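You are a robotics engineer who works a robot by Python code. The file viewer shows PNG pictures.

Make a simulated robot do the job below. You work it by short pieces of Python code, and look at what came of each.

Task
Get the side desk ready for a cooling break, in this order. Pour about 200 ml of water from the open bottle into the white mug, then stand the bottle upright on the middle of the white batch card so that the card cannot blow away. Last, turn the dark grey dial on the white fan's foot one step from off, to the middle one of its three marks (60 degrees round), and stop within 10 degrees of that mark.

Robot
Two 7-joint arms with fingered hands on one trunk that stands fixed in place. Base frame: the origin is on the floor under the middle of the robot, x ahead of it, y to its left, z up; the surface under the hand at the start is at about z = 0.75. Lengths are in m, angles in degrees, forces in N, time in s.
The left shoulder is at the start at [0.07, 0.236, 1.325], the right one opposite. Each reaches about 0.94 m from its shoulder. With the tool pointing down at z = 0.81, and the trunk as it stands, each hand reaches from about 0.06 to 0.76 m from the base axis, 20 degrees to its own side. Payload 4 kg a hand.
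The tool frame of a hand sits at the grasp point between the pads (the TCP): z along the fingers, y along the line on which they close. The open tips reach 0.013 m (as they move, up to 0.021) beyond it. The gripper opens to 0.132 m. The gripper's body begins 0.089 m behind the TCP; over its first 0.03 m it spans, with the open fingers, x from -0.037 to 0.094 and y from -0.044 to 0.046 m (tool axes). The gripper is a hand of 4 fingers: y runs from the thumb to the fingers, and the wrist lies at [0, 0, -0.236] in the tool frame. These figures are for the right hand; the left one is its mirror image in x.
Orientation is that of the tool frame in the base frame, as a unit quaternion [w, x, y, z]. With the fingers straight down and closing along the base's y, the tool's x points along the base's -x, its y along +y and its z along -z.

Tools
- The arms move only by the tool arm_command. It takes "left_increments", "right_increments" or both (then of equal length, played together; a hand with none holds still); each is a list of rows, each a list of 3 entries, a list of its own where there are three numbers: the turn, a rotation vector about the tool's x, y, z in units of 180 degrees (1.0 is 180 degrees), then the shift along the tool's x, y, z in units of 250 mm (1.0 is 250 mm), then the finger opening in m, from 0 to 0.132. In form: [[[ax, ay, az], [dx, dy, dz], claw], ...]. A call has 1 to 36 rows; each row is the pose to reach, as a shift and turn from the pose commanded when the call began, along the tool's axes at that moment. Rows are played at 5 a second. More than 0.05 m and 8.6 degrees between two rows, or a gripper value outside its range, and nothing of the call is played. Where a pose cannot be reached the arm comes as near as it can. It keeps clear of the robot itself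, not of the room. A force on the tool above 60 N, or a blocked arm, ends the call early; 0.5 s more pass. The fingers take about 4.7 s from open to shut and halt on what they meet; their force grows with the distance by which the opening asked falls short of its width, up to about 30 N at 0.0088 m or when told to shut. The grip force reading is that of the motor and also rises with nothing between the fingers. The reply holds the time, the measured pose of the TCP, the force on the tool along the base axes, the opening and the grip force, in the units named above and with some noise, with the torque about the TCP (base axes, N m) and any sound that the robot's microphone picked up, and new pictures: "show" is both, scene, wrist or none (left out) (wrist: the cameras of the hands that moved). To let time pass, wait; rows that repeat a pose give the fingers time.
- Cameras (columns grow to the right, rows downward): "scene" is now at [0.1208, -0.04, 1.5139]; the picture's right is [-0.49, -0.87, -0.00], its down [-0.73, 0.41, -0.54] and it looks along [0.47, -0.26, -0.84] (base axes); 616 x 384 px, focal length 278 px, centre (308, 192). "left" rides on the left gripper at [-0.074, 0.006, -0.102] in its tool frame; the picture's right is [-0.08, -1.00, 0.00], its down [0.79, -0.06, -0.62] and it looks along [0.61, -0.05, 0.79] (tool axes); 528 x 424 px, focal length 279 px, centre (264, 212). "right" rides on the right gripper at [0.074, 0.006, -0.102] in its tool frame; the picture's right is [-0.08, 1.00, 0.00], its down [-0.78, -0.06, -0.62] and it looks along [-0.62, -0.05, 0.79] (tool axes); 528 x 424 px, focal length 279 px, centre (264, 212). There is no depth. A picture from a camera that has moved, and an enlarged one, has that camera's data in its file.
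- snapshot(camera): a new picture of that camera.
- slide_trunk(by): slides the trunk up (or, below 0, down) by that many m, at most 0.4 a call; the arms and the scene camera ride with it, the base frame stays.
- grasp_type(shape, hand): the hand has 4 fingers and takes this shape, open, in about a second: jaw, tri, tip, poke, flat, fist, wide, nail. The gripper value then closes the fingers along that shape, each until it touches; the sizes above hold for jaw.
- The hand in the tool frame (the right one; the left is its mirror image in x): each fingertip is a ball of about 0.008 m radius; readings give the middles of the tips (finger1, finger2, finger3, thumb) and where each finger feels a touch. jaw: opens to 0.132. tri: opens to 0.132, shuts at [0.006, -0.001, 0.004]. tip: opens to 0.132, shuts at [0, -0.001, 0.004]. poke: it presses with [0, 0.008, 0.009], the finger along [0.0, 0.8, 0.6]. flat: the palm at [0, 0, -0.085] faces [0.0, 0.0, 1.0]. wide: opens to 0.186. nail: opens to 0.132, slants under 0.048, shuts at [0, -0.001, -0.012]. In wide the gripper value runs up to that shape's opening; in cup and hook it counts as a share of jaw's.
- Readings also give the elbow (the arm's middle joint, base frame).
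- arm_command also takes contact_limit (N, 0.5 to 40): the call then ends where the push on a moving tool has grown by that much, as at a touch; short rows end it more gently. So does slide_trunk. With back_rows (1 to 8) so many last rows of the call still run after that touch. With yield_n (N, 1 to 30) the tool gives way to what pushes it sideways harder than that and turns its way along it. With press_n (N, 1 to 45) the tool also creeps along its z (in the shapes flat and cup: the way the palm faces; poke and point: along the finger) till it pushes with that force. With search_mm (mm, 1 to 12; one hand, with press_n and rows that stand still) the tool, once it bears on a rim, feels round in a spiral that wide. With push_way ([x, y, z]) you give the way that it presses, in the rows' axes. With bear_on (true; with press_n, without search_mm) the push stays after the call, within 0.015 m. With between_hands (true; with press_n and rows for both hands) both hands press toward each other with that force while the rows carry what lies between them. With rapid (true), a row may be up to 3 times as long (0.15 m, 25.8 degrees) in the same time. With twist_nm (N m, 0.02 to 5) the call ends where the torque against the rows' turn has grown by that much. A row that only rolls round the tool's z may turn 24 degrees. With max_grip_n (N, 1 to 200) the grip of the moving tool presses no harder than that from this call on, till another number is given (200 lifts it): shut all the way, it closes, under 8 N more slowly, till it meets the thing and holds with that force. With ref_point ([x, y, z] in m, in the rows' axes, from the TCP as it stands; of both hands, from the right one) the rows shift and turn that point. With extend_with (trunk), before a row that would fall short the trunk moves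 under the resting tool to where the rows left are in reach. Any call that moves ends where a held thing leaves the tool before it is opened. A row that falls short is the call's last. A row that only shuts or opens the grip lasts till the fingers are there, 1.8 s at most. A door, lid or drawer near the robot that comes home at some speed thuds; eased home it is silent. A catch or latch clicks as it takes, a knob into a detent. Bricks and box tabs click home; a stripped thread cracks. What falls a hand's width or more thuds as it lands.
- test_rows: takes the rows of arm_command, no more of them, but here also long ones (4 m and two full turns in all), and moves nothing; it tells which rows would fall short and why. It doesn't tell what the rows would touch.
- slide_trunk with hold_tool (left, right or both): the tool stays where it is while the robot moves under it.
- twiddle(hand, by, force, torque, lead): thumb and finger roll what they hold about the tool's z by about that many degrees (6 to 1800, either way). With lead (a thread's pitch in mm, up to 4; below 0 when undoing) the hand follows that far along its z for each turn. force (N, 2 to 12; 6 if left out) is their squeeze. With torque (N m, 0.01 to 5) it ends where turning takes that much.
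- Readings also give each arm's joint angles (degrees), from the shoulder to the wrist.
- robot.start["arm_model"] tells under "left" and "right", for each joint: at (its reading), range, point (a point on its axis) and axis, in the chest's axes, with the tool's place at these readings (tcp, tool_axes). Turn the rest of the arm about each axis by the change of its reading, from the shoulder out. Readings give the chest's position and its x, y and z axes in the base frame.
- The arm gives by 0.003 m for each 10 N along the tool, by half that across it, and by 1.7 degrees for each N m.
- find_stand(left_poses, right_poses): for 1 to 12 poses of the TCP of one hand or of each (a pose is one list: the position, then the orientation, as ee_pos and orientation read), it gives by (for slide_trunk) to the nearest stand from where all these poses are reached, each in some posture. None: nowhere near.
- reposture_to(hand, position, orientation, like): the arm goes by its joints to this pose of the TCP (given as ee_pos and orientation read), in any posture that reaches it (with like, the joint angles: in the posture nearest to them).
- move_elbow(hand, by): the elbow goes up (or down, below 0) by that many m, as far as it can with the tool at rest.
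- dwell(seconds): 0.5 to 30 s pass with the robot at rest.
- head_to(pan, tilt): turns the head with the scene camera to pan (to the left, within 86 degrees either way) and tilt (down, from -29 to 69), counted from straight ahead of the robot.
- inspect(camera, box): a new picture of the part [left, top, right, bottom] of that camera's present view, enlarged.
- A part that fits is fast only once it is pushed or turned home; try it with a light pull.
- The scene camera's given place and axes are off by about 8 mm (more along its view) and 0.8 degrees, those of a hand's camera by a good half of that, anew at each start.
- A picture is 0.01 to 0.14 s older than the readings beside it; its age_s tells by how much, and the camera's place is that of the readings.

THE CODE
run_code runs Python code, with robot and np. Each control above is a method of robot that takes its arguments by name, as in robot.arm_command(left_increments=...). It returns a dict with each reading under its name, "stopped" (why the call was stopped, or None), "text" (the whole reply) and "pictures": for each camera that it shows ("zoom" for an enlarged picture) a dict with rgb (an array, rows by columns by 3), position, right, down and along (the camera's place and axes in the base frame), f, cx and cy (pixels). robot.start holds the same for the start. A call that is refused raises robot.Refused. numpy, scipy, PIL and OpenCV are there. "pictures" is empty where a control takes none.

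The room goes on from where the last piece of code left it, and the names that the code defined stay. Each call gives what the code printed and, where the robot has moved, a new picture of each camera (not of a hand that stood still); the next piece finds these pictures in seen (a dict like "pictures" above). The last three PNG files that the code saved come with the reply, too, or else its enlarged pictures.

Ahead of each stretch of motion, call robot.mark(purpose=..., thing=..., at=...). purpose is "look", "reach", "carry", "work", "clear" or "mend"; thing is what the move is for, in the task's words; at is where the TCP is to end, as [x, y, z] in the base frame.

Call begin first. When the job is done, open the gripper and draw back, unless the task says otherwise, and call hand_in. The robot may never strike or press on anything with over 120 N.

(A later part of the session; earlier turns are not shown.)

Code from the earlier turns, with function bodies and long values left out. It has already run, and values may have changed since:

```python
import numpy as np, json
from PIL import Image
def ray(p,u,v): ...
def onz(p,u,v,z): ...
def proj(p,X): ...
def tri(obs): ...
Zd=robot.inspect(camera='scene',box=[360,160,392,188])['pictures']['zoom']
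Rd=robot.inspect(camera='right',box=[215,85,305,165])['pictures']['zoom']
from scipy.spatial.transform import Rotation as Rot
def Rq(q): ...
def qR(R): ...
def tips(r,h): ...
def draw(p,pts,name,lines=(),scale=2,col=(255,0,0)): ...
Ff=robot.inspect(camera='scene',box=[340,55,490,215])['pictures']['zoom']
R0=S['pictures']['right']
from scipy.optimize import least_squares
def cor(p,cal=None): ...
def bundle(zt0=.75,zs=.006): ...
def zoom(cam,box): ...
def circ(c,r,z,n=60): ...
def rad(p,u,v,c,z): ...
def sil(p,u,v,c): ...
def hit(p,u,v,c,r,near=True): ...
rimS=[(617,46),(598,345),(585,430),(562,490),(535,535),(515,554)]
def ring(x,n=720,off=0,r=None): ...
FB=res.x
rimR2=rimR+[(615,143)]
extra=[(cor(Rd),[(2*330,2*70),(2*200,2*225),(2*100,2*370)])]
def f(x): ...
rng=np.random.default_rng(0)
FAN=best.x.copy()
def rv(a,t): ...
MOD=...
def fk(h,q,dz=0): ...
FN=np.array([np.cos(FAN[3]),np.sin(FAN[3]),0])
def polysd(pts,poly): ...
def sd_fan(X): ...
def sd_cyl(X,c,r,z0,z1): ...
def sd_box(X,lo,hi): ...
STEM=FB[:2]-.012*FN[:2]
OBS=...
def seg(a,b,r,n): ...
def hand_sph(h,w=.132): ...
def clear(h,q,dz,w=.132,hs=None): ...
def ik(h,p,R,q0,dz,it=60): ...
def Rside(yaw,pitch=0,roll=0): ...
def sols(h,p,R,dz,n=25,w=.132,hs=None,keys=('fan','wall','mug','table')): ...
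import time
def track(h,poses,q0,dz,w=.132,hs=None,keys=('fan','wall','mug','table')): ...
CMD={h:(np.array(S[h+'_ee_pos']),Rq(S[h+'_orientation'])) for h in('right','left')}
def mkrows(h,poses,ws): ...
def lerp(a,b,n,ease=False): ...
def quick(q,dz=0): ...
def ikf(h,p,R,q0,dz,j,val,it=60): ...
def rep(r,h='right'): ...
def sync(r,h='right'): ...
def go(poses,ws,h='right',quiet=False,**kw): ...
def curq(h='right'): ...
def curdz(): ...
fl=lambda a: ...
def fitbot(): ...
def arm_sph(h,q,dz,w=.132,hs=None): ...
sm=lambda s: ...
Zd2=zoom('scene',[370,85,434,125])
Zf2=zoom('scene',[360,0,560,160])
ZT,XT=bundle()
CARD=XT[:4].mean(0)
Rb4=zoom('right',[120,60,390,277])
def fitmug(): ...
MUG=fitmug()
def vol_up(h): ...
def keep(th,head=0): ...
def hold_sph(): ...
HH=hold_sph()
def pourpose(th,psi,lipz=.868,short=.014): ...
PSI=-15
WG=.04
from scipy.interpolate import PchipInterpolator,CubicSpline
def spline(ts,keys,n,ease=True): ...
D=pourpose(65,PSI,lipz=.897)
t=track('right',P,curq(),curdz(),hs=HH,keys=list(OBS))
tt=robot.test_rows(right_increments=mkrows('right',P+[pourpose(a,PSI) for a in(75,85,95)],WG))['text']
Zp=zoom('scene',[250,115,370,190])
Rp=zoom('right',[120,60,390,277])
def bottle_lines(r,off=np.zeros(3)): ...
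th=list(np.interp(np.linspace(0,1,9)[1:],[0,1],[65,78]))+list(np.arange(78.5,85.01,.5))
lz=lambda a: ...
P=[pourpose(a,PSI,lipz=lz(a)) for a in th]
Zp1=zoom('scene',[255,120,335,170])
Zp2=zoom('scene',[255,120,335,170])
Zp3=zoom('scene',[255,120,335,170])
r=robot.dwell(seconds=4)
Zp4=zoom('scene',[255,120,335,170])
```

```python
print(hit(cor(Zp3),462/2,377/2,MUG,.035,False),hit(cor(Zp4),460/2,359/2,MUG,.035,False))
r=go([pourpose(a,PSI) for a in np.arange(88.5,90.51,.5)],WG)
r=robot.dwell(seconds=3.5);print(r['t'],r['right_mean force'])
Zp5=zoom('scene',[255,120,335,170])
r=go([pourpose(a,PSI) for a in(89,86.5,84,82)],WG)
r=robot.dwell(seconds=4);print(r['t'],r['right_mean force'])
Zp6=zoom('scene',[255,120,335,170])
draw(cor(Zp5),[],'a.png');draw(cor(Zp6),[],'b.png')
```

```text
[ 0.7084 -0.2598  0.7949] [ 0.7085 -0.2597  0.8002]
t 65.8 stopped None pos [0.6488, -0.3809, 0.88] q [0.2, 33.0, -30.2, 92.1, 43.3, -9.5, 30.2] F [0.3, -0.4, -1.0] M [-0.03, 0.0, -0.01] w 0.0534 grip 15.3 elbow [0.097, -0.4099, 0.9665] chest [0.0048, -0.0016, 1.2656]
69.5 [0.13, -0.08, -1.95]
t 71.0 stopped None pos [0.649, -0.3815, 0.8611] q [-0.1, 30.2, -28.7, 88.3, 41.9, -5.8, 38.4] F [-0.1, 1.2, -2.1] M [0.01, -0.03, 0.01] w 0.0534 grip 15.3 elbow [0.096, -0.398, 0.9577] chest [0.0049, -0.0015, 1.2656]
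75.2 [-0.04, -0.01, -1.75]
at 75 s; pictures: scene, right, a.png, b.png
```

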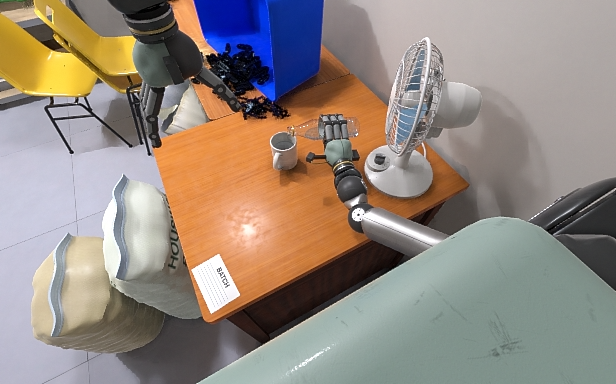

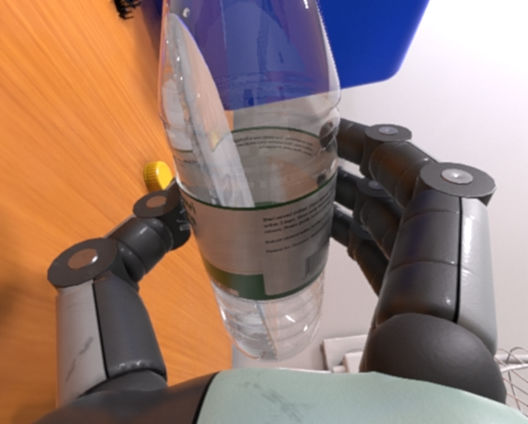

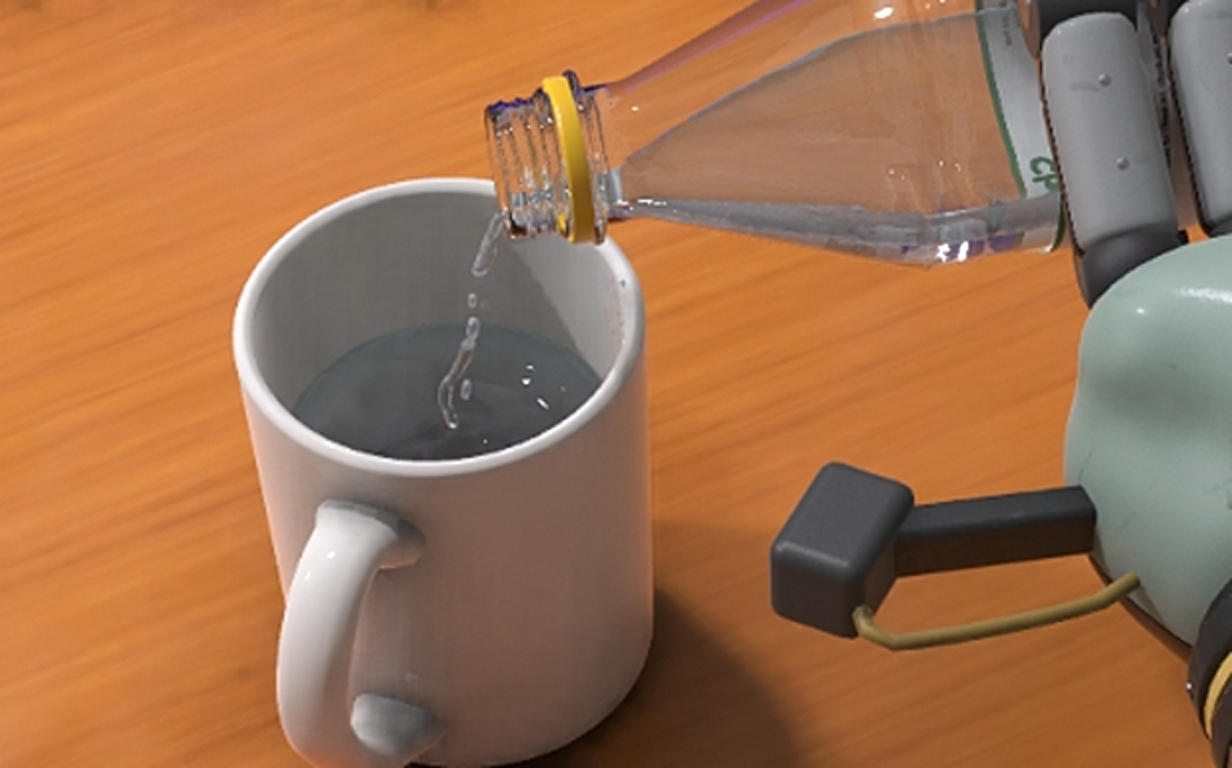

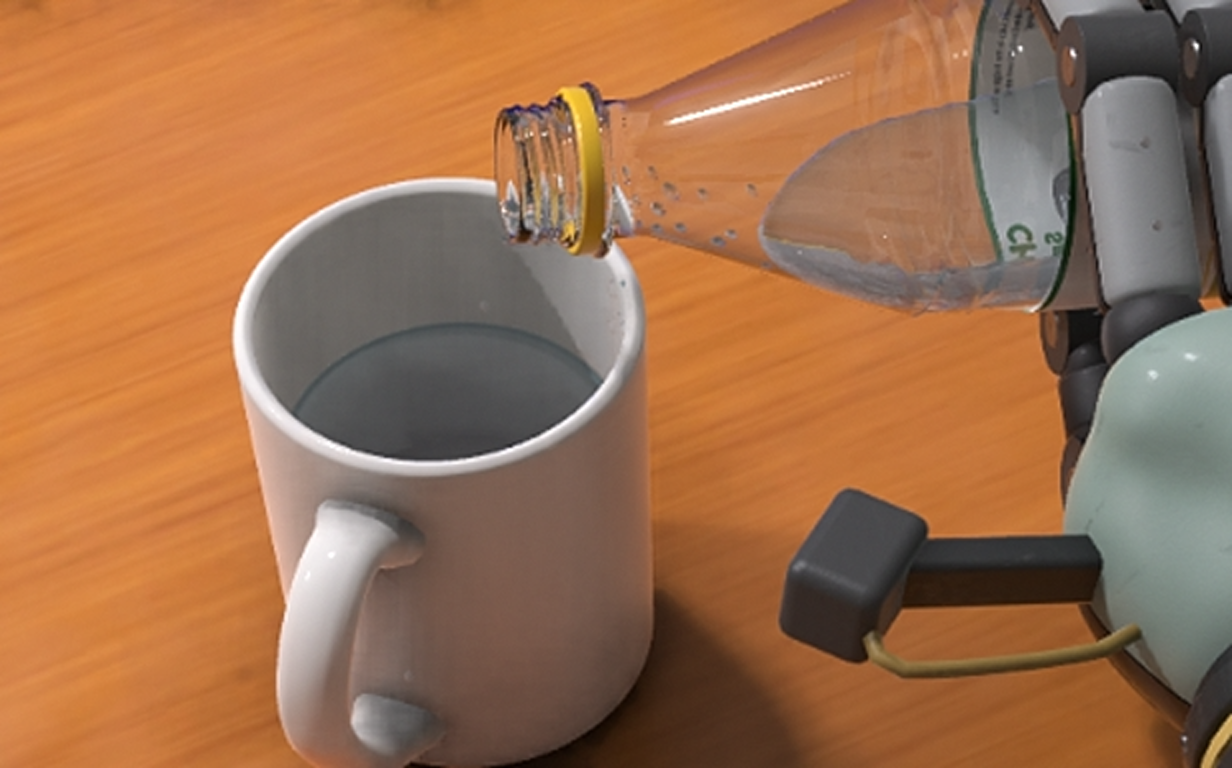

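```python
print(hit(cor(Zp6),460/2,323/2,MUG,.035,False))
YC=45;RC=Rside(YC,0);CXY=np.array([.4085,.0805]);PC=np.array([*CXY,.84])+.008*RC[:,2]
pc=CMD['right'][0]
P=spline([0,.14,.34,.55,.8,1],[[*pc,PSI,0,-82],[.646,-.380,.872,PSI,0,-58],[.585,-.35,.895,-8,0,-14],[.495,-.22,.895,12,0,0],[.43,0.0,.88,36,0,0],[PC[0],PC[1],.856,YC,0,0]],34)
t=track('right',P,curq(),curdz(),hs=HH,keys=list(OBS));print(t[0][17].round(),t[0][-1].round(),t[1])
print([clear('right',q,curdz(),hs=HH)['mug'][0] for q in t[0]])
XL,rL=arm_sph('left',curq('left'),curdz())
print('left',min((np.linalg.norm(XL[:,None]-arm_sph('right',q,curdz(),hs=HH)[0][None],axis=2)-rL[:,None]-arm_sph('right',q,curdz(),hs=HH)[1][None]).min() for q in t[0]))
tt=robot.test_rows(right_increments=mkrows('right',P+[(PC-[0,0,.005],RC)],WG))['text'];print(tt)
if tt.startswith('every') and t[1]['fan'][0]>.03:
    robot.mark(purpose='carry',thing='bottle onto the white batch card',at=fl(PC))
    r=go(P,WG)
    Zc3=zoom('scene',[130,215,290,325]);Rc3=robot.snapshot(camera='right')['pictures']['right'];Rc3['cam']='right';Lc3=zoom('left',[100,80,280,224])
    cardl=np.vstack([XT[:4],XT[:1]])
    draw(cor(Zc3),[CARD],'a.png',bottle_lines(r)+[cardl]);draw(cor(Rc3),[CARD],'b.png',bottle_lines(r)[1:]+[cardl]);draw(cor(Lc3),[CARD],'c.png',bottle_lines(r)+[cardl])
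```

```text
[ 0.7081 -0.2604  0.8108]
[-29.  31. -18. 117.  20.   5. 109.] [-15.  20. -44. 106.   2.   8.  93.] {'fan': (0.059, 46, 12), 'table': (0.004, 54, 33), 'wall': (0.242, 54, 0), 'mug': (0.019, 60, 0), 'base': (0.067, 54, 7), 'cap': (0.085, 54, 6), 'bin': (0.243, 60, 0)}
[0.019, 0.021, 0.025, 0.03, 0.035, 0.041, 0.046, 0.052, 0.058, 0.055, 0.055, 0.06, 0.066, 0.063, 0.056, 0.051, 0.057, 0.071, 0.089, 0.111, 0.135, 0.163, 0.192, 0.217, 0.237, 0.254, 0.268, 0.28, 0.29, 0.297, 0.303, 0.306, 0.309, 0.31]
left 0.11861593375860781
every row is in reach
right fingertips at the last pose, as now bent (base frame): [[0.444, 0.065, 0.855], [0.444, 0.065, 0.832], [0.444, 0.065, 0.809], [0.394, 0.113, 0.832]]
Traceback (most recent call last):
  File "code35", line 13, in <module>
    r=go(P,WG)
  File "code21", line 8, in go
    r=robot.arm_command(**{h+'_increments':mkrows(h,poses,ws)},**kw);LAST['r']=r
Refused: row 10 steps farther than a row can; nothing moved
at 75 s; pictures: scene
```

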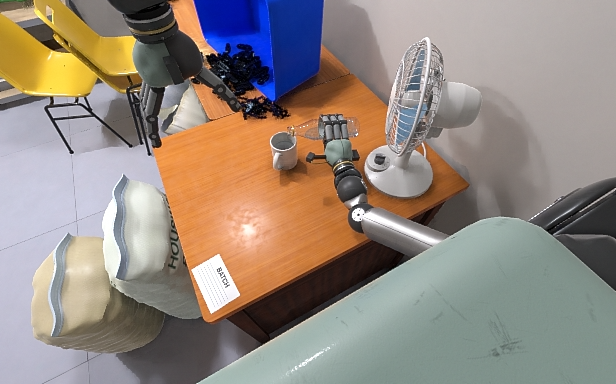

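```python
def spline(ts,keys,n,ease=.5,vs=.04,ws=8.):
    f=PchipInterpolator(ts,np.array(keys,float));s=np.linspace(0,1,400);K=f(s)
    Rs=Rot.from_matrix([Rside(*k[3:]) for k in K])
    d=np.hypot(np.linalg.norm(np.diff(K[:,:3],axis=0),axis=1)/vs,np.degrees((Rs[:-1].inv()*Rs[1:]).magnitude())/ws)
    c=np.concatenate([[0],np.cumsum(d)]);i=np.arange(n)+.5;v=np.minimum(1,np.minimum(i,n-i)/(n*ease/2.5));u=np.cumsum(v)/v.sum()
    return [(k[:3],Rside(*k[3:])) for k in f(np.interp(u*c[-1],c,s))]
def steps(P,h='right'):
    Q=[CMD[h]]+P
    return max(np.linalg.norm(a[0]-b[0]) for a,b in zip(Q,Q[1:])),max(np.degrees(Rot.from_matrix(a[1].T@b[1]).magnitude()) for a,b in zip(Q,Q[1:]))
P=spline([0,.14,.34,.55,.8,1],[[*pc,PSI,0,-82],[.646,-.380,.872,PSI,0,-58],[.585,-.35,.895,-8,0,-14],[.495,-.22,.895,12,0,0],[.43,0.0,.883,36,0,0],[PC[0],PC[1],.859,YC,0,0]],36)
print(steps(P))
robot.mark(purpose='carry',thing='bottle onto the white batch card',at=fl(PC))
r=go(P,WG)
Zc3=zoom('scene',[130,215,290,325]);Rc3=robot.snapshot(camera='right')['pictures']['right'];Rc3['cam']='right';Lc3=zoom('left',[100,80,280,224])
cardl=np.vstack([XT[:4],XT[:1]])
draw(cor(Zc3),[CARD],'a.png',bottle_lines(r)+[cardl]);draw(cor(Rc3),[CARD],'b.png',bottle_lines(r)[1:]+[cardl]);draw(cor(Lc3),[CARD],'c.png',bottle_lines(r)+[cardl])
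print(CMD['right'][0],Rq(r['right_orientation']))
```

```text
(np.float64(0.028706828077590306), np.float64(6.3682473094709175))
t 83.4 stopped None pos [0.4155, 0.0857, 0.8547] q [-15.1, 20.1, -44.5, 106.9, 3.1, 7.7, 93.4] F [0.3, 0.4, -2.1] M [-0.02, -0.03, 0.0] w 0.0535 grip 15.1 elbow [0.006, -0.334, 0.9383] chest [0.0039, -0.0005, 1.2657]
[0.4142 0.0862 0.859 ] [[ 0.0013  0.7058  0.7084]
 [ 0.0005 -0.7084  0.7058]
 [ 1.     -0.0005 -0.0013]]
at 83 s; pictures: scene, right, a.png, b.png, c.png
```

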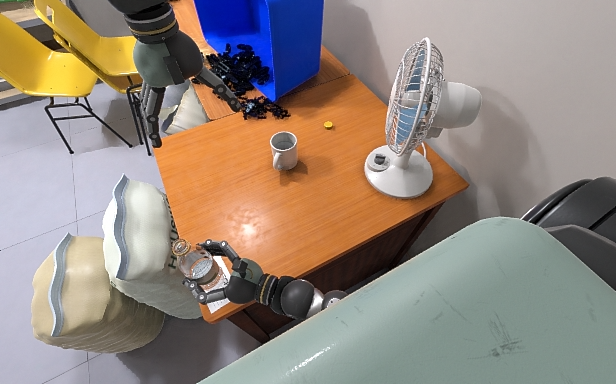

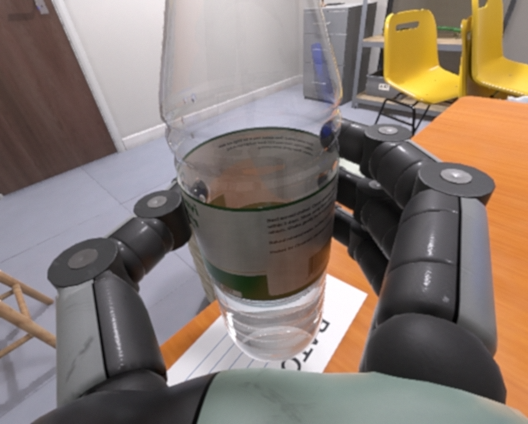

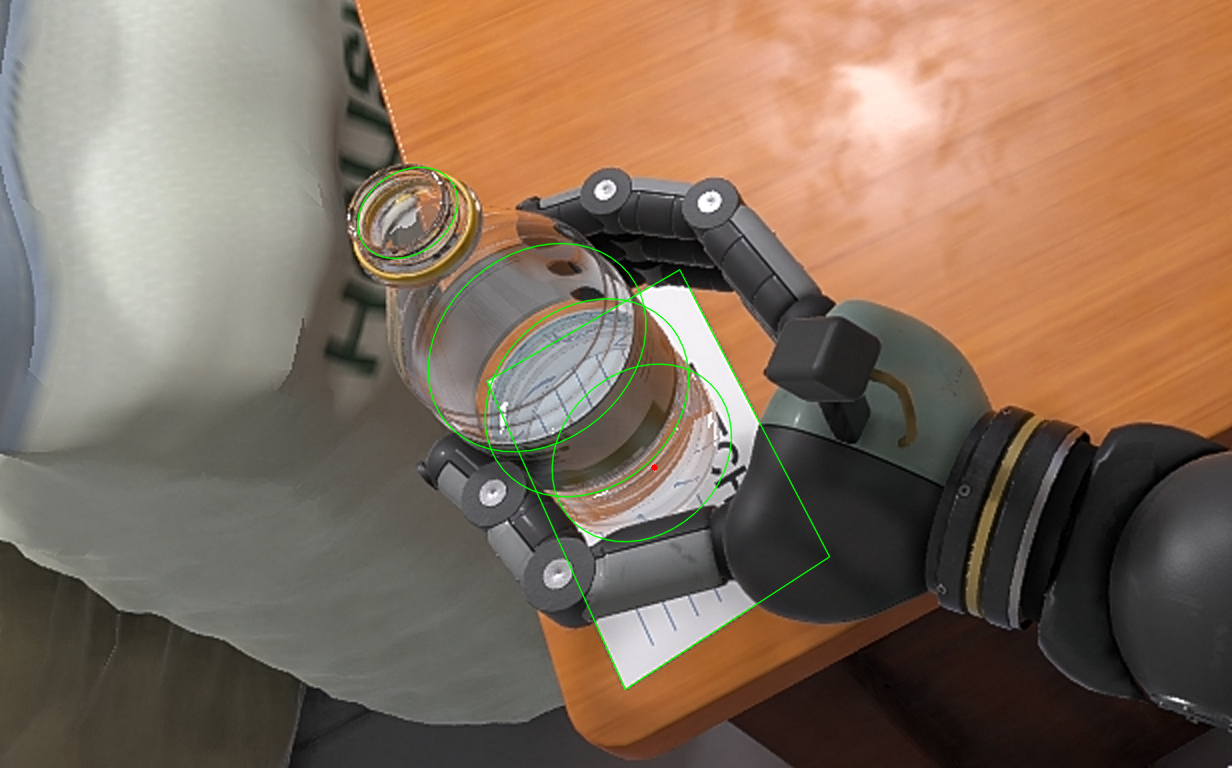

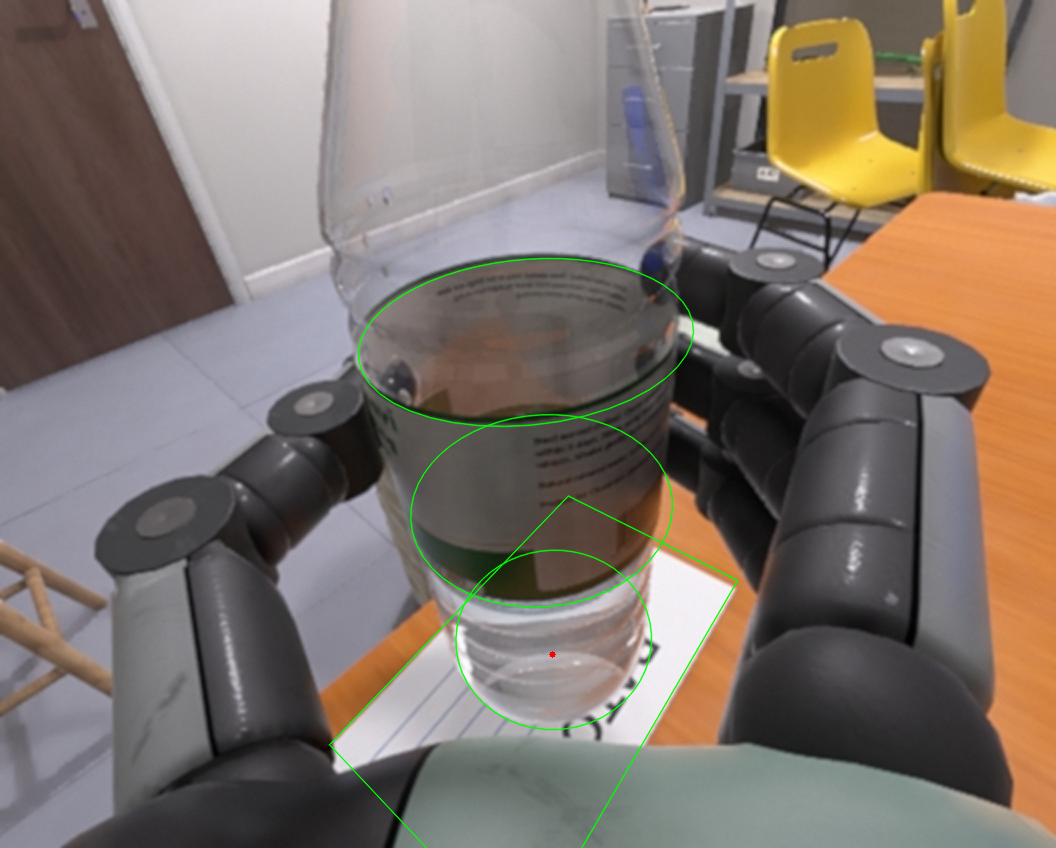

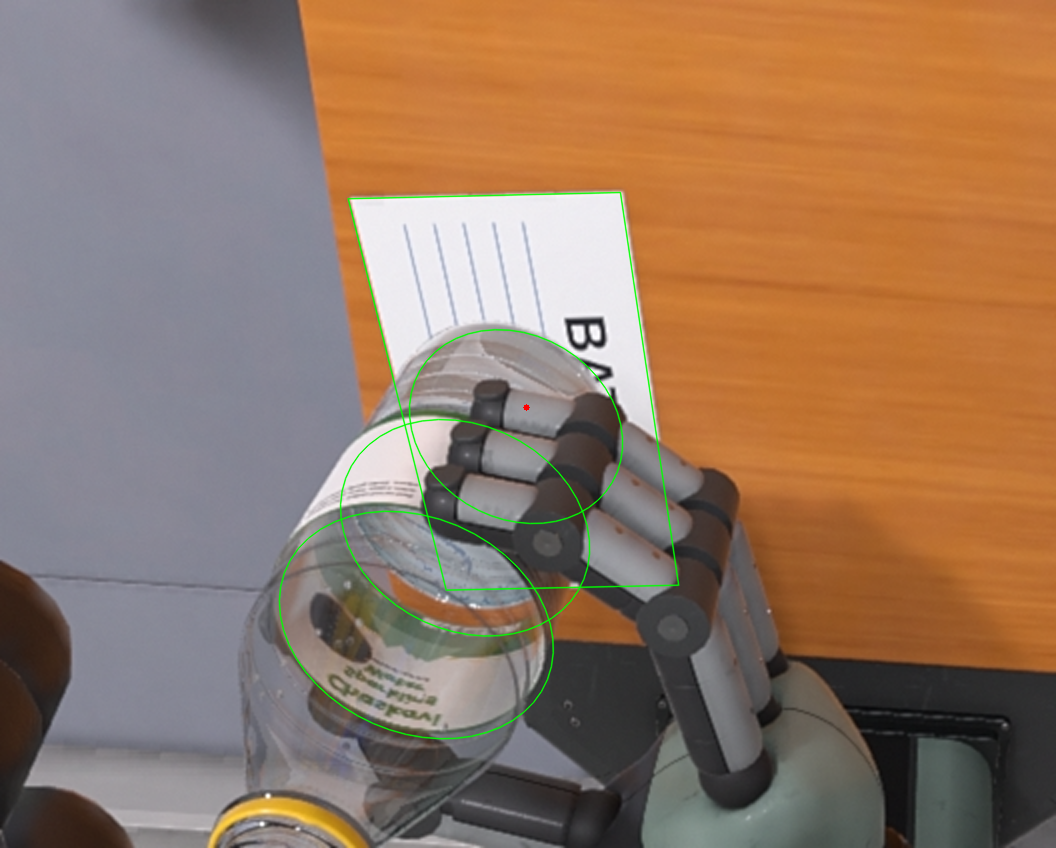

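```python
sync(r);pc,Rc_=CMD['right']
P=[(pc+[-.002*min(1,(i+1)/3),-.002*min(1,(i+1)/3),-d],Rc_) for i,d in enumerate([.003,.007,.010,.012,.014,.0155,.017,.0185,.02])]
r=go(P,WG,contact_limit=2.5);print(r['text'][r['text'].find('right_ee'):])
```

```text
t 85.6 stopped stopped in row 8 (right hand): the force on the tool changed by as much as was asked; the commanded pose now lies on the row's line, as far along as the tool got pos [0.4139, 0.0847, 0.8399] q [-15.2, 19.8, -44.5, 104.3, 3.1, 10.1, 93.3] F [0.1, 0.7, -1.0] M [0.0, -0.02, 0.0] w 0.0535 grip 14.9 elbow [0.0034, -0.3323, 0.9376] chest [0.0038, -0.0005, 1.2657]
right_ee_pos: [0.4139, 0.0847, 0.8399]
right_orientation: [-0.27, 0.654, 0.269, 0.653]
right_force: [0.1, 0.7, -1.0]
right_moment: [0.0, -0.02, 0.0]
right_width: 0.0535
right_gripper_force: 14.9
right_shape: jaw
right_fingertips: [[0.0229, 0.0346, 0.0044], [-0.0001, 0.0365, 0.005], [-0.0239, 0.0351, 0.0051], [-0.0005, -0.0346, 0.0029]]
right_touch: [[0.0231, 0.0307, 0.0036], [0.0003, 0.0305, 0.0041], [-0.0227, 0.0305, 0.0032], [0.0001, -0.0299, -0.0027]]
right_joint angles: [-15.2, 19.8, -44.5, 104.3, 3.1, 10.1, 93.3]
right_elbow: [0.0034, -0.3323, 0.9376]
right joints allow a turn about the tool's z of: [100.0, -290.0]
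trunk travel left (down, up): [-0.745, 0.195]
chest position: [0.0038, -0.0005, 1.2657]
chest axes: [[1.0, 0.0, -0.0026], [0.0, 1.0, 0.0006], [0.0026, -0.0006, 1.0]]
head pan, tilt: [-29.2, 57.0]
stopped in row 8 (right hand): the force on the tool changed by as much as was asked; the commanded pose now lies on the row's line, as far along as the tool got
at 86 s; pictures: scene, right
```

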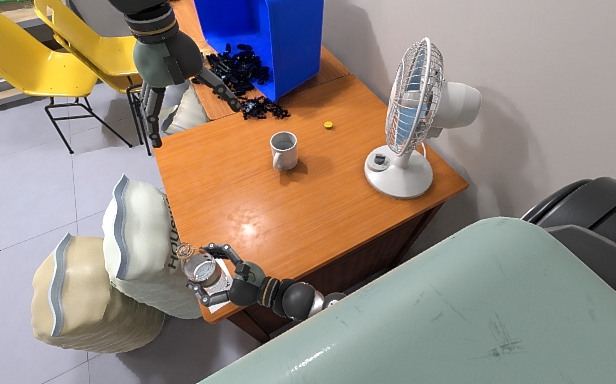

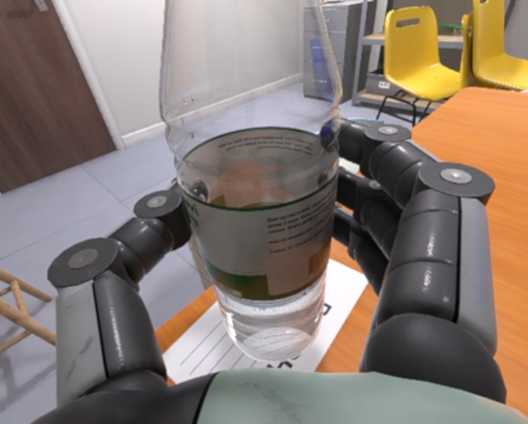

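```python
pT=np.array([0.6502,-0.3752,0.8538]);RT=Rq([0.456,0.64,0.298,0.542])
for uv in[(1050,417),(1082,497),(1060,527),(1025,415),(1030,350),(750,390),(578,415),(632,338),(680,375),(630,450),(820,560),(1045,550),(836,690),(1125,650),(700,478)]:
    o,d=ray(cor(Zp),uv[0]/2,uv[1]/2);o=RT.T@(o-pT);d=RT.T@d;print(uv,o-d*o[1]/d[1],d)
draw(cor(Zf2),[],'a.png',[ring(FAN,60),ring(FAN,60,.04,.105),ring(FAN,60,.028,.123),ring(FAN,60,.047,.04),circ(STEM,.024,.82),circ(FB,.108,.755)])
Hh=zoom('scene',[170,225,370,350]);Hl2=zoom('left',[150,110,350,270])
draw(cor(Hh),[],'b.png');draw(cor(Hl2),[],'c.png')
```

```text
(1050, 417) [-0.0615 -0.     -0.0959] [-0.5807 -0.5536  0.597 ]
(1082, 497) [-0.0608  0.     -0.1266] [-0.5928 -0.5659  0.573 ]
(1060, 527) [-0.0482 -0.     -0.1394] [-0.588  -0.5763  0.5676]
(1025, 415) [-0.0525  0.     -0.0966] [-0.5737 -0.5573  0.6002]
(1030, 350) [-0.0648  0.     -0.0688] [-0.572  -0.5417  0.6159]
(750, 390) [ 0.0409  0.     -0.1022] [-0.4935 -0.5953  0.634 ]
(578, 415) [ 0.0979  0.     -0.1204] [-0.4423 -0.626   0.6422]
(632, 338) [ 0.0736  0.     -0.0886] [-0.4556 -0.6005  0.6571]
(680, 375) [ 0.0621  0.     -0.1002] [-0.4718 -0.6023  0.644 ]
(630, 450) [ 0.0854  0.     -0.1307] [-0.4597 -0.6268  0.6292]
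(820, 560) [ 0.0375  0.     -0.1619] [-0.5209 -0.623   0.5836]
(1045, 550) [-0.0394 -0.     -0.1489] [-0.5847 -0.5839  0.5632]
(836, 690) [ 0.0466  0.     -0.2055] [-0.5296 -0.6486  0.5468]
(1125, 650) [-0.0531  0.     -0.1826] [-0.6097 -0.5915  0.5277]
(700, 478) [ 0.0665 -0.     -0.1376] [-0.4821 -0.623   0.6161]
at 86 s; pictures: a.png, b.png, c.png
```

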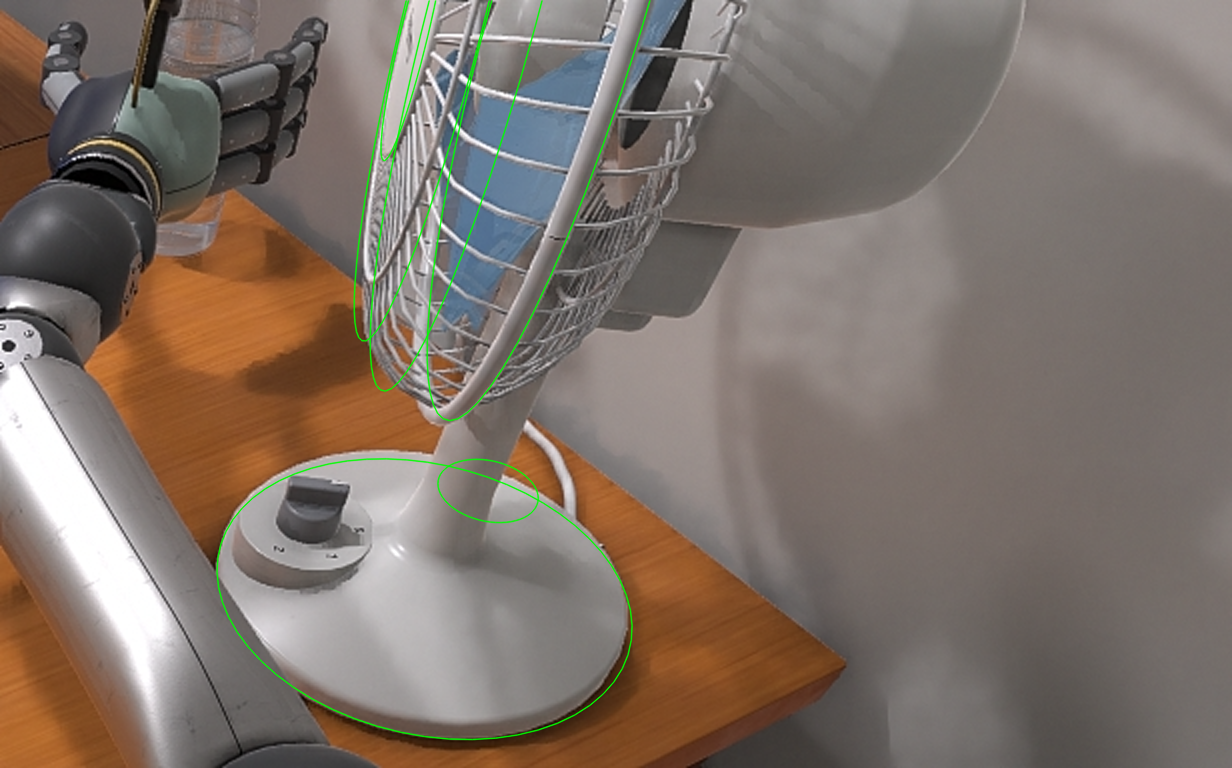

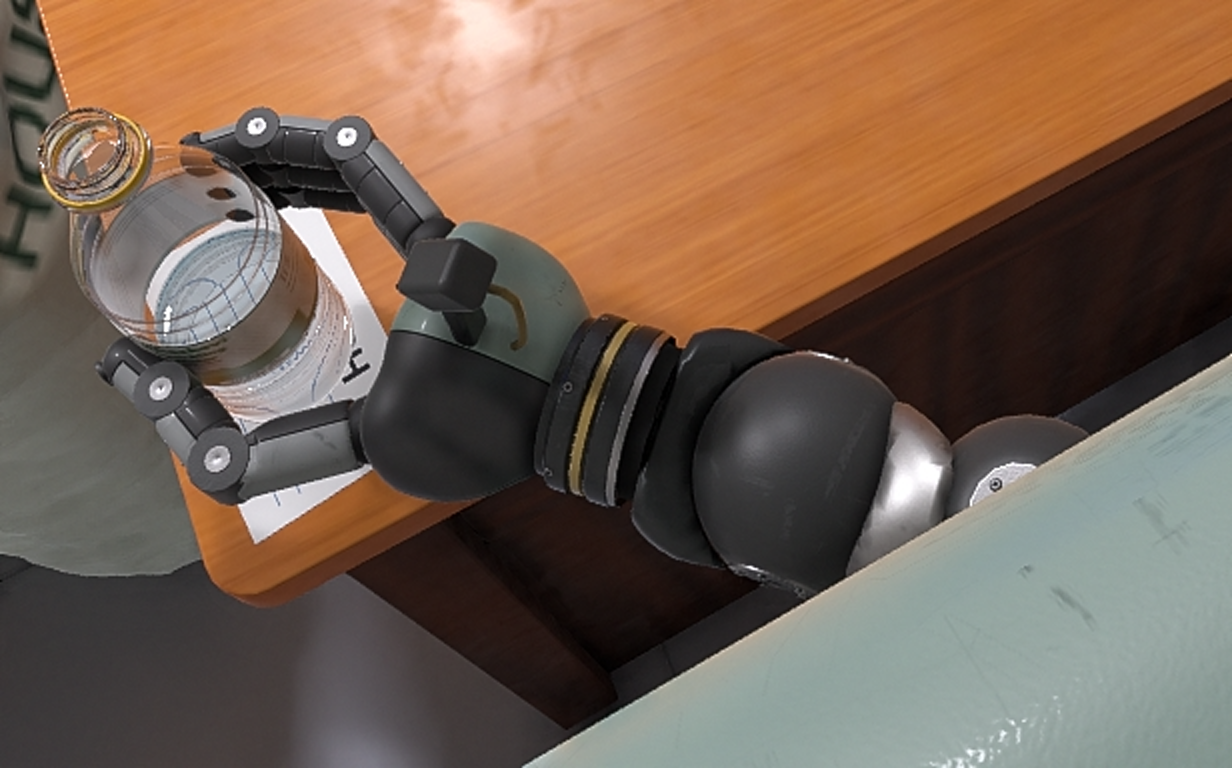

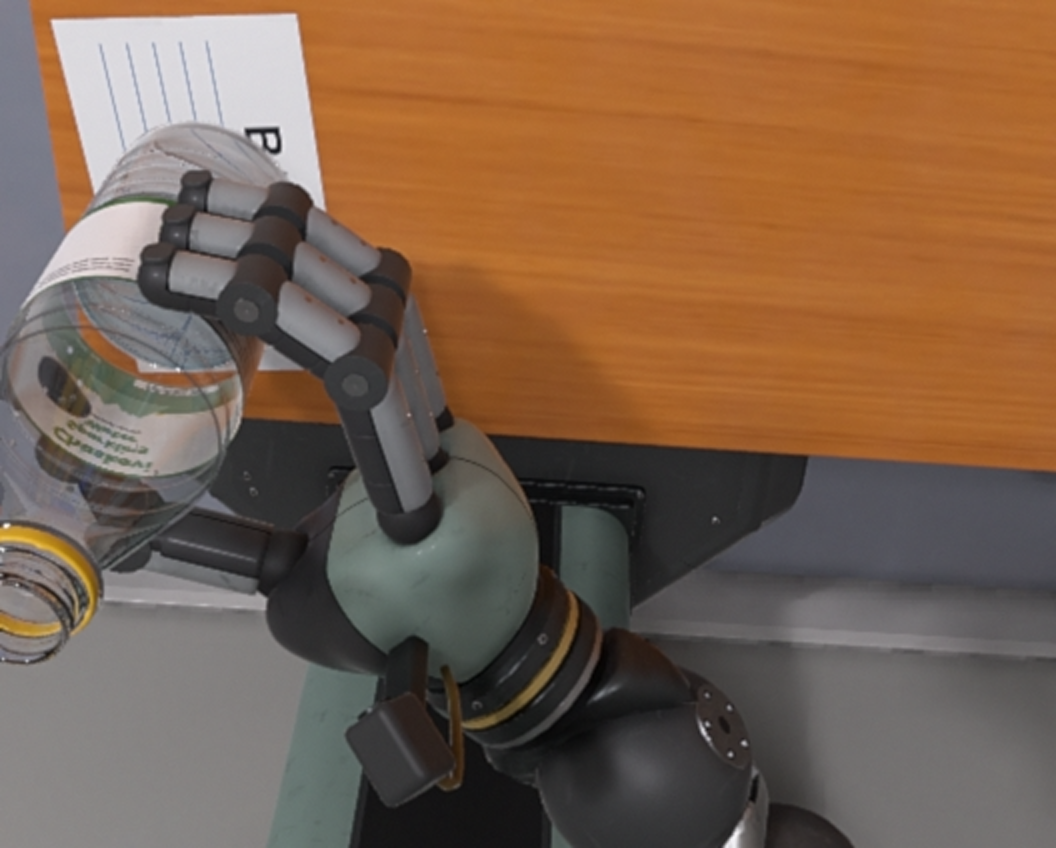

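```python
pd=cor(Zd);pd2=cor(Zd2)
def f(x): return np.array([rad(pd,u,v,x,x[3])-x[2] for u,v in[(231,172),(250,209),(300,228),(345,214),(364,188)]]+[rad(pd2,u/2,v/2,x,x[3])-x[2] for u,v in[(371,452),(400,503),(460,536),(520,544),(580,532),(615,498)]]+[rad(pd,u,v,x,x[3]-.0005)-x[4] for u,v in[(152,170),(195,90),(290,66),(400,108),(440,190),(400,264),(300,295),(195,260)]]+[rad(pd2,u/2,v/2,x,x[3]-.0005)-x[4] for u,v in[(222,430),(280,555),(400,628),(540,650),(680,615),(755,500),(720,395),(300,330)]])*1000
res=least_squares(f,[.51,-.49,.015,.787,.035]);print('knob',res.x,res.fun.round(1));KN=res.x
print('knob top edge',hit(pd2,520/2,447/2,KN,.0148),hit(pd,300,185,KN,.0148),sil(pd2,400/2,370/2,KN),sil(pd2,637/2,405/2,KN))
print('bar',tri([(pd,258,89),(pd2,435/2,270/2)]),tri([(pd,383,112),(pd2,665/2,303/2)]),tri([(pd,248,136),(pd2,412/2,365/2)]),tri([(pd,372,157),(pd2,640/2,396/2)]))
STEM=KN[:2]-.066*FN[:2];print(STEM)
for uv in[(1045,72),(1000,185),(960,285),(870,420),(1205,510),(1228,400)]: print(uv,np.round(sil(pd2,uv[0]/2,uv[1]/2,STEM),4))
p0=cor(R0);pf=cor(Ff)
def f(x):
    P=ring(x,3000);r=[]
    for p,L in [(p0,rimR2),(pf,rimS+[(503,548)]),(cor(Rd),extra[0][1]),(cor(Zf2),[(635,10),(600,125),(555,237),(510,330),(470,393),(442,417),(425,400)])]:
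        for u,v in L:
            o,d=ray(p,u/2,v/2);r.append(np.linalg.norm(np.cross(P-o,d),axis=1).min())
    return np.array(r)*1000
best=None
for i in range(8):
    res=least_squares(f,FAN+rng.normal(size=6)*[.003,.003,.003,.02,.02,.002],x_scale=[1,1,1,5,5,1])
    if best is None or res.cost<best.cost: best=res
FAN=best.x;print(FAN,np.degrees(FAN[3:5]),best.fun.round(1));FC=FAN[:3];FN=np.array([np.cos(FAN[3]),np.sin(FAN[3]),0])
```

```text
knob [ 0.5112 -0.4874  0.0156  0.7889  0.0345] [ 0.1  0.1 -0.3 -0.8  0.2 -0.4 -0.6 -0.2  0.1  0.8  1.  -0.1 -0.1  0.1
  0.4 -0.8 -1.6  0.   1.7 -0.1 -0.4  0.4  0.5  0.1 -0.6  1.  -0.4]
knob top edge [ 0.4994 -0.4784  0.8035] [ 0.5007 -0.4769  0.8043] (np.float64(0.01428143556865044), np.float64(0.799920098093941)) (np.float64(0.015375784638064065), np.float64(0.8027695209580474))
bar (array([ 0.5226, -0.479 ,  0.8145]), [np.float64(0.000498497259813192), np.float64(0.0004984972598132164)]) (array([ 0.503 , -0.5   ,  0.8149]), [np.float64(0.0002688736127377791), np.float64(0.00026887361273793996)]) (array([ 0.5179, -0.4748,  0.8047]), [np.float64(0.0003815262948890274), np.float64(0.00038152629488900875)]) (array([ 0.4989, -0.4963,  0.8048]), [np.float64(0.00019979217253971563), np.float64(0.00019979217253972108)])
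[ 0.469  -0.5382]
(1045, 72) [0.0168 0.8515]
(1000, 185) [0.0169 0.8355]
(960, 285) [0.017  0.8208]
(870, 420) [0.0213 0.7987]
(1205, 510) [0.0209 0.8   ]
(1228, 400) [0.018  0.8158]
[ 0.4944 -0.5107  1.0154  0.8718  0.0066  0.1317] [49.9529  0.3775] [0.4 0.4 0.8 0.1 0.2 0.2 0.4 1.4 0.1 1.7 1.6 1.8 2.8 2.2 0.1 0.8 0.9 0.2
 0.3 0.5 1.1 0.3 0.7 1.2 1.3 0.5 0.3]
at 86 s; pictures: none, as the robot has not moved
```

```python
DIAL=np.array([.5115,-.488,.798])
cage=[(.046,.04),(.038,.10),(.024,.122),(.004,.136),(-.004,.136),(-.028,.123),(-.042,.105),(-.047,.05)];cage=cage+[(a,-b) for a,b in cage[::-1]]
OBS['base']=lambda X:np.minimum(np.minimum(sd_cyl(X,STEM,.108,.75,.77),sd_cyl(X,STEM,.06,.75,.785)),sd_cyl(X,STEM,.021,.75,.96))
def tip_sph(w=.03):
    L=[];y=w/2+.008;A=np.array
    for s in(1,-1):
        L+=seg(A([0,s*.03,-.085]),A([0,s*(y+.026),-.04]),.0105,4)+seg(A([0,s*(y+.026),-.04]),A([0,s*y,.004]),.0095,4)
    for x in(-.023,.023): L+=seg(A([x,.03,-.085]),A([x,.102,-.013]),.0105,7)
    for x in(-.014,.014):
        for y in(-.022,.022):
            for z in(-.105,-.122): L.append((A([x,y,z]),.025))
    L+=seg(A([0,0,-.15]),A([0,0,-.185]),.036,2)+seg(A([0,0,-.21]),A([0,0,-.236]),.045,2)
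    L+=[(A([.078,.006,-.106]),.02),(A([.055,0,-.118]),.014),(A([-.044,0,-.118]),.017)]
    return A([a for a,_ in L]),A([b for _,b in L])
TH=tip_sph()
def dialpose(az,pit,roll=180,back=0,up=0):
    R=Rside(az-180,pit,roll);return DIAL-(.004+back)*R[:,2]+[0,0,up],R
print('hand only')
for roll in(180,0):
  for az in(140,130,120,110,100,80,60,50,40):
    row=[]
    for pit in(20,26,32,38,44,50):
        p,R=dialpose(az,pit,roll);X=p+TH[0]@R.T;row.append((round(float((sd_fan(X)-TH[1]).min()),3),round(float(min((OBS[k](X)-TH[1]).min() for k in('table','mug','base'))),3)))
    print(roll,az,row)
def lim(q,h='right'): return np.minimum(q-MOD[h]['rng'][:,0],MOD[h]['rng'][:,1]-q).min()
t0=time.time()
for dz in(.06,0,-.06,-.12):
  for az1,pit1 in((50,40),(50,50),(60,40),(60,50)):
    o=sols('right',*dialpose(az1,pit1),dz,40,hs=TH)
    o=sorted([(min(lim(q),15),c['fan'][0],q) for _,q,c in o if q[1]>-8],key=lambda a:-a[0]-a[1]*100)
    print(dz,az1,pit1,len(o),[(round(a),b,q.round().tolist()) for a,b,q in o[:3]])
print(time.time()-t0)
```

```text
hand only
180 140 [(0.023, -0.008), (0.012, 0.004), (0.001, 0.004), (-0.009, 0.004), (-0.016, 0.002), (-0.026, 0.001)]
180 130 [(0.032, -0.008), (0.021, 0.004), (0.009, 0.004), (0.0, 0.004), (-0.008, 0.004), (-0.018, 0.004)]
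180 120 [(0.04, -0.008), (0.029, 0.004), (0.019, 0.004), (0.009, 0.004), (-0.0, 0.004), (-0.01, 0.004)]
180 110 [(0.049, -0.008), (0.039, 0.004), (0.028, 0.004), (0.017, 0.004), (0.006, 0.004), (-0.004, 0.004)]
180 100 [(0.059, -0.008), (0.047, 0.004), (0.035, 0.004), (0.023, 0.004), (0.012, 0.004), (0.002, 0.004)]
180 80 [(0.071, -0.008), (0.059, 0.004), (0.047, 0.004), (0.035, 0.004), (0.023, 0.004), (0.012, 0.004)]
180 60 [(0.076, -0.008), (0.066, 0.005), (0.054, 0.005), (0.042, 0.005), (0.03, 0.005), (0.017, 0.005)]
180 50 [(0.071, -0.008), (0.065, 0.006), (0.055, 0.007), (0.043, 0.007), (0.03, 0.007), (0.017, 0.007)]
180 40 [(0.065, -0.008), (0.06, 0.005), (0.053, 0.005), (0.042, 0.005), (0.03, 0.005), (0.017, 0.005)]
0 140 [(-0.013, -0.013), (-0.023, -0.011), (-0.029, -0.008), (-0.035, -0.01), (-0.037, -0.013), (-0.038, -0.017)]
0 130 [(-0.005, -0.013), (-0.013, -0.011), (-0.022, -0.008), (-0.029, -0.005), (-0.033, -0.004), (-0.036, -0.008)]
0 120 [(0.006, -0.009), (-0.004, -0.008), (-0.014, -0.006), (-0.022, -0.004), (-0.028, -0.001), (-0.033, 0.002)]
0 110 [(0.015, 0.002), (0.003, 0.003), (-0.008, 0.004), (-0.016, 0.004), (-0.024, 0.004), (-0.031, 0.004)]
0 100 [(0.023, 0.002), (0.01, 0.004), (-0.001, 0.004), (-0.01, 0.004), (-0.02, 0.004), (-0.029, 0.004)]
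0 80 [(0.036, 0.002), (0.024, 0.004), (0.012, 0.004), (-0.0, 0.004), (-0.013, 0.004), (-0.025, 0.004)]
0 60 [(0.045, 0.002), (0.033, 0.005), (0.019, 0.005), (0.006, 0.005), (-0.008, 0.005), (-0.022, 0.005)]
0 50 [(0.047, 0.003), (0.035, 0.007), (0.021, 0.007), (0.007, 0.007), (-0.007, 0.007), (-0.021, 0.007)]
0 40 [(0.047, 0.005), (0.035, 0.005), (0.021, 0.005), (0.008, 0.005), (-0.006, 0.005), (-0.02, 0.005)]
0.06 50 40 0 []
0.06 50 50 11 [(15, 0.017, [41.0, 12.0, -26.0, 22.0, 41.0, -88.0, 5.0]), (15, 0.017, [40.0, 14.0, -27.0, 25.0, 38.0, -90.0, 8.0]), (15, 0.017, [36.0, 18.0, -26.0, 35.0, 19.0, -95.0, 25.0])]
0.06 60 40 14 [(15, 0.038, [40.0, 12.0, -40.0, 23.0, 33.0, -90.0, 12.0]), (15, 0.038, [37.0, 19.0, -38.0, 34.0, -1.0, -96.0, 43.0]), (15, 0.038, [38.0, 16.0, -40.0, 30.0, 21.0, -94.0, 23.0])]
0.06 60 50 24 [(15, 0.017, [32.0, 19.0, -32.0, 42.0, 37.0, -94.0, 4.0]), (15, 0.017, [60.0, 4.0, 102.0, 17.0, 64.0, 39.0, -82.0]), (15, 0.017, [31.0, 20.0, -31.0, 44.0, 31.0, -95.0, 10.0])]
0 50 40 15 [(15, 0.039, [66.0, 6.0, 130.0, 19.0, 50.0, 73.0, -93.0]), (15, 0.039, [66.0, 6.0, 130.0, 17.0, 50.0, 74.0, -93.0]), (15, 0.039, [71.0, -2.0, 131.0, 36.0, 31.0, 67.0, -111.0])]
0 50 50 14 [(15, 0.017, [77.0, -5.0, 131.0, 51.0, 31.0, 52.0, -116.0]), (11, 0.017, [42.0, 16.0, -39.0, 31.0, 68.0, -104.0, -19.0]), (10, 0.017, [67.0, 5.0, 104.0, 20.0, 74.0, 42.0, -74.0])]
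0 60 40 14 [(15, 0.038, [64.0, -6.0, 100.0, 32.0, 64.0, 47.0, -87.0]), (13, 0.038, [63.0, -1.0, 98.0, 21.0, 71.0, 47.0, -78.0]), (13, 0.038, [63.0, -1.0, 98.0, 21.0, 71.0, 47.0, -78.0])]
0 60 50 12 [(8, 0.016, [29.0, 27.0, -32.0, 61.0, 26.0, -107.0, 14.0]), (8, 0.014, [28.0, 27.0, -30.0, 62.0, 20.0, -107.0, 19.0]), (9, 0.001, [26.0, 25.0, -20.0, 63.0, -8.0, -106.0, 40.0])]
-0.06 50 40 13 [(15, 0.039, [76.0, -7.0, 118.0, 45.0, 52.0, 60.0, -98.0]), (10, 0.039, [72.0, 1.0, 112.0, 26.0, 74.0, 60.0, -77.0]), (10, 0.039, [72.0, 1.0, 112.0, 26.0, 74.0, 60.0, -77.0])]
-0.06 50 50 7 [(5, 0.017, [69.0, -8.0, 88.0, 44.0, 79.0, 26.0, -83.0]), (1, 0.017, [67.0, -7.0, 82.0, 40.0, 83.0, 21.0, -79.0]), (0, 0.017, [66.0, -6.0, 79.0, 39.0, 84.0, 19.0, -78.0])]
-0.06 60 40 0 []
-0.06 60 50 8 [(1, 0.017, [85.0, 24.0, -136.0, 54.0, -83.0, 5.0, 152.0]), (0, 0.017, [88.0, 21.0, -147.0, 57.0, -77.0, 13.0, 156.0]), (0, 0.017, [88.0, 21.0, -147.0, 57.0, -77.0, 13.0, 156.0])]
-0.12 50 40 3 [(1, 0.039, [74.0, -8.0, 92.0, 40.0, 83.0, 42.0, -79.0]), (0, 0.039, [73.0, -7.0, 91.0, 40.0, 84.0, 41.0, -78.0]), (0, 0.039, [73.0, -7.0, 91.0, 40.0, 84.0, 42.0, -78.0])]
-0.12 50 50 0 []
-0.12 60 40 0 []
-0.12 60 50 6 [(1, 0.017, [95.0, 25.0, -143.0, 65.0, -83.0, 10.0, 155.0]), (0, 0.017, [95.0, 26.0, -142.0, 65.0, -84.0, 10.0, 155.0]), (0, 0.017, [95.0, 26.0, -142.0, 65.0, -84.0, 10.0, 155.0])]
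7.087543964385986
at 86 s; pictures: none, as the robot has not moved
```

```python
qc=curq();dzc=curdz();pc,Rc_=CMD['right']
RET=(pc-.075*Rc_[:,2]+[0,0,.02],Rc_)
qr=track('right',lerp((pc,Rc_),RET,6),qc,dzc)[0][-1];print(qr.round())
print(robot.test_rows(right_increments=mkrows('right',lerp((pc,Rc_),RET,6),.1))['text'])
def trk(poses,q,dz):
    Q=[]
    for p,R in poses:
        q2,e=ik('right',p,R,q,dz,25)
        if e>1e-3 or np.abs(q2-q).max()>25: return None
        q=q2;Q.append(q)
    return np.array(Q)
def bez(a,b,cp,cr,n):
    base=lerp(a,b,n);out=[]
    for i,(p,R) in enumerate(base):
        s=(i+1)/n;k=4*s*(1-s);out.append((p+k*np.array(cp),Rot.from_rotvec(k*np.array(cr)).as_matrix()@R))
    return out
def plan(x,n=24):
    dz,az0,pit0,pit1=x[:4]
    A=(RET[0]+[0,0,dz-dzc],RET[1]);PREd=dialpose(az0,pit0,back=.07,up=.005)
    return bez(A,PREd,x[4:7],x[7:10],n),lerp(PREd,dialpose(az0,pit0),3),[dialpose(az0-s*64,pit0+(pit1-pit0)*s) for s in np.linspace(0,1,9)[1:]]
print(np.degrees(Rot.from_matrix(RET[1].T@dialpose(125,30)[1]).as_rotvec()))
out=[];t0=time.time();n=0
while time.time()-t0<45:
    n+=1
    p0_=rng.uniform(29,36)
    x=np.array([rng.uniform(-.06,.12),rng.uniform(115,135),p0_,p0_+rng.uniform(0,10),rng.uniform(0,.15),rng.uniform(-.1,.05),rng.uniform(-.03,.08),*rng.normal(size=3)*.4])
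    a,b,c=plan(x);Q=trk(a+b+c,qr,x[0])
    if Q is None: continue
    cl=[clear('right',q,x[0],hs=TH) for q in Q[::2]]
    out.append((min(lim(q) for q in Q),min(c['fan'][0] for c in cl),min(c['table'][0] for c in cl),min(c['mug'][0] for c in cl),x,Q))
print(n,len(out))
out.sort(key=lambda o:-min(o[0],10)-400*min(o[1],.02))
for o in out[:12]: print(np.round(o[:4],3),o[4].round(2),o[5][26].round(),o[5][-1].round())
```

```text
[-24.  29. -42. 114.   5.  13.  94.]
every row is in reach
right fingertips at the last pose, as now bent (base frame): [[0.389, 0.01, 0.884], [0.39, 0.009, 0.861], [0.389, 0.01, 0.838], [0.338, 0.058, 0.861]]
[  26.5797 -118.5137  -99.788 ]
1963 479
[15.017  0.02   0.016  0.063] [  0.05 118.23  30.42  37.92   0.06  -0.     0.03  -0.37  -0.03   0.64] [ 40.  48. -93.  81.  -8. -82.  53.] [ 46.  14. -38.  17.  -4. -92.  48.]
[12.835  0.02   0.023  0.079] [  0.03 115.68  33.4   42.17   0.03   0.02  -0.01   0.26  -0.44  -0.1 ] [ 28.  49. -79.  85.  30. -83.  12.] [  39.   17.  -37.   33.   27. -101.   19.]
[15.72   0.022  0.019  0.053] [  0.04 117.72  31.34  38.31   0.13  -0.03  -0.01   0.48  -0.59   0.08] [ 31.  47. -85.  82.  34. -82.  12.] [ 44.  12. -39.  19.  22. -94.  24.]
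[13.386  0.019  0.023  0.081] [  0.03 117.81  33.39  41.33   0.06  -0.06  -0.03   0.07  -0.25   0.15] [ 34.  51. -83.  86.   6. -82.  35.] [  38.   19.  -34.   37.    8. -101.   36.]
[14.179  0.019  0.02   0.065] [  0.03 119.37  32.06  35.63   0.03  -0.02   0.01   0.03  -0.29   0.24] [ 26.  47. -81.  83.  47. -79.  -4.] [ 45.  11. -43.  16.  29. -94.  18.]
[10.947  0.019  0.02   0.06 ] [  0.06 119.56  32.03  40.74   0.1    0.05   0.06  -0.39  -0.33   0.49] [ 24.  44. -78.  76.  43. -75.  -0.] [ 45.  10. -36.  13.  21. -87.  24.]
[14.633  0.018  0.024  0.056] [  0.07 118.27  33.49  42.82   0.07  -0.04  -0.03  -0.42  -0.11  -0.  ] [ 37.  47. -90.  78.  -4. -78.  48.] [ 44.  14. -34.  17.  -4. -88.  47.]
[14.214  0.018  0.019  0.057] [  0.04 121.57  31.52  33.81   0.14  -0.1    0.07  -0.15  -0.32   0.08] [ 38.  51. -94.  85.  12. -80.  35.] [ 45.  12. -44.  16.   6. -93.  38.]
[14.396  0.018  0.015  0.072] [  0.04 124.84  29.6   37.9    0.09   0.01   0.01   0.13  -0.26  -0.24] [  46.   51. -106.   86.    7.  -80.   44.] [  36.   21.  -40.   40.    2. -101.   39.]
[9.736 0.018 0.022 0.038] [  0.01 119.74  32.62  41.08   0.11   0.03  -0.01  -0.21  -0.2    0.64] [ 32.  53. -85.  89.  30. -83.  13.] [  37.   21.  -42.   42.   28. -105.   17.]
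[10.943  0.017  0.022  0.089] [  0.02 118.39  32.75  42.55   0.03  -0.04  -0.01   0.25  -0.25   0.4 ] [ 33.  52. -84.  88.  19. -83.  23.] [  36.   21.  -37.   43.   20. -104.   25.]
[9.094 0.019 0.026 0.05 ] [  0.01 115.66  34.37  38.36   0.14   0.02   0.03   0.1   -0.49  -0.41] [ 25.  48. -74.  87.  49. -83.  -9.] [  44.   14.  -44.   24.   40. -102.    8.]
at 86 s; pictures: scene
```

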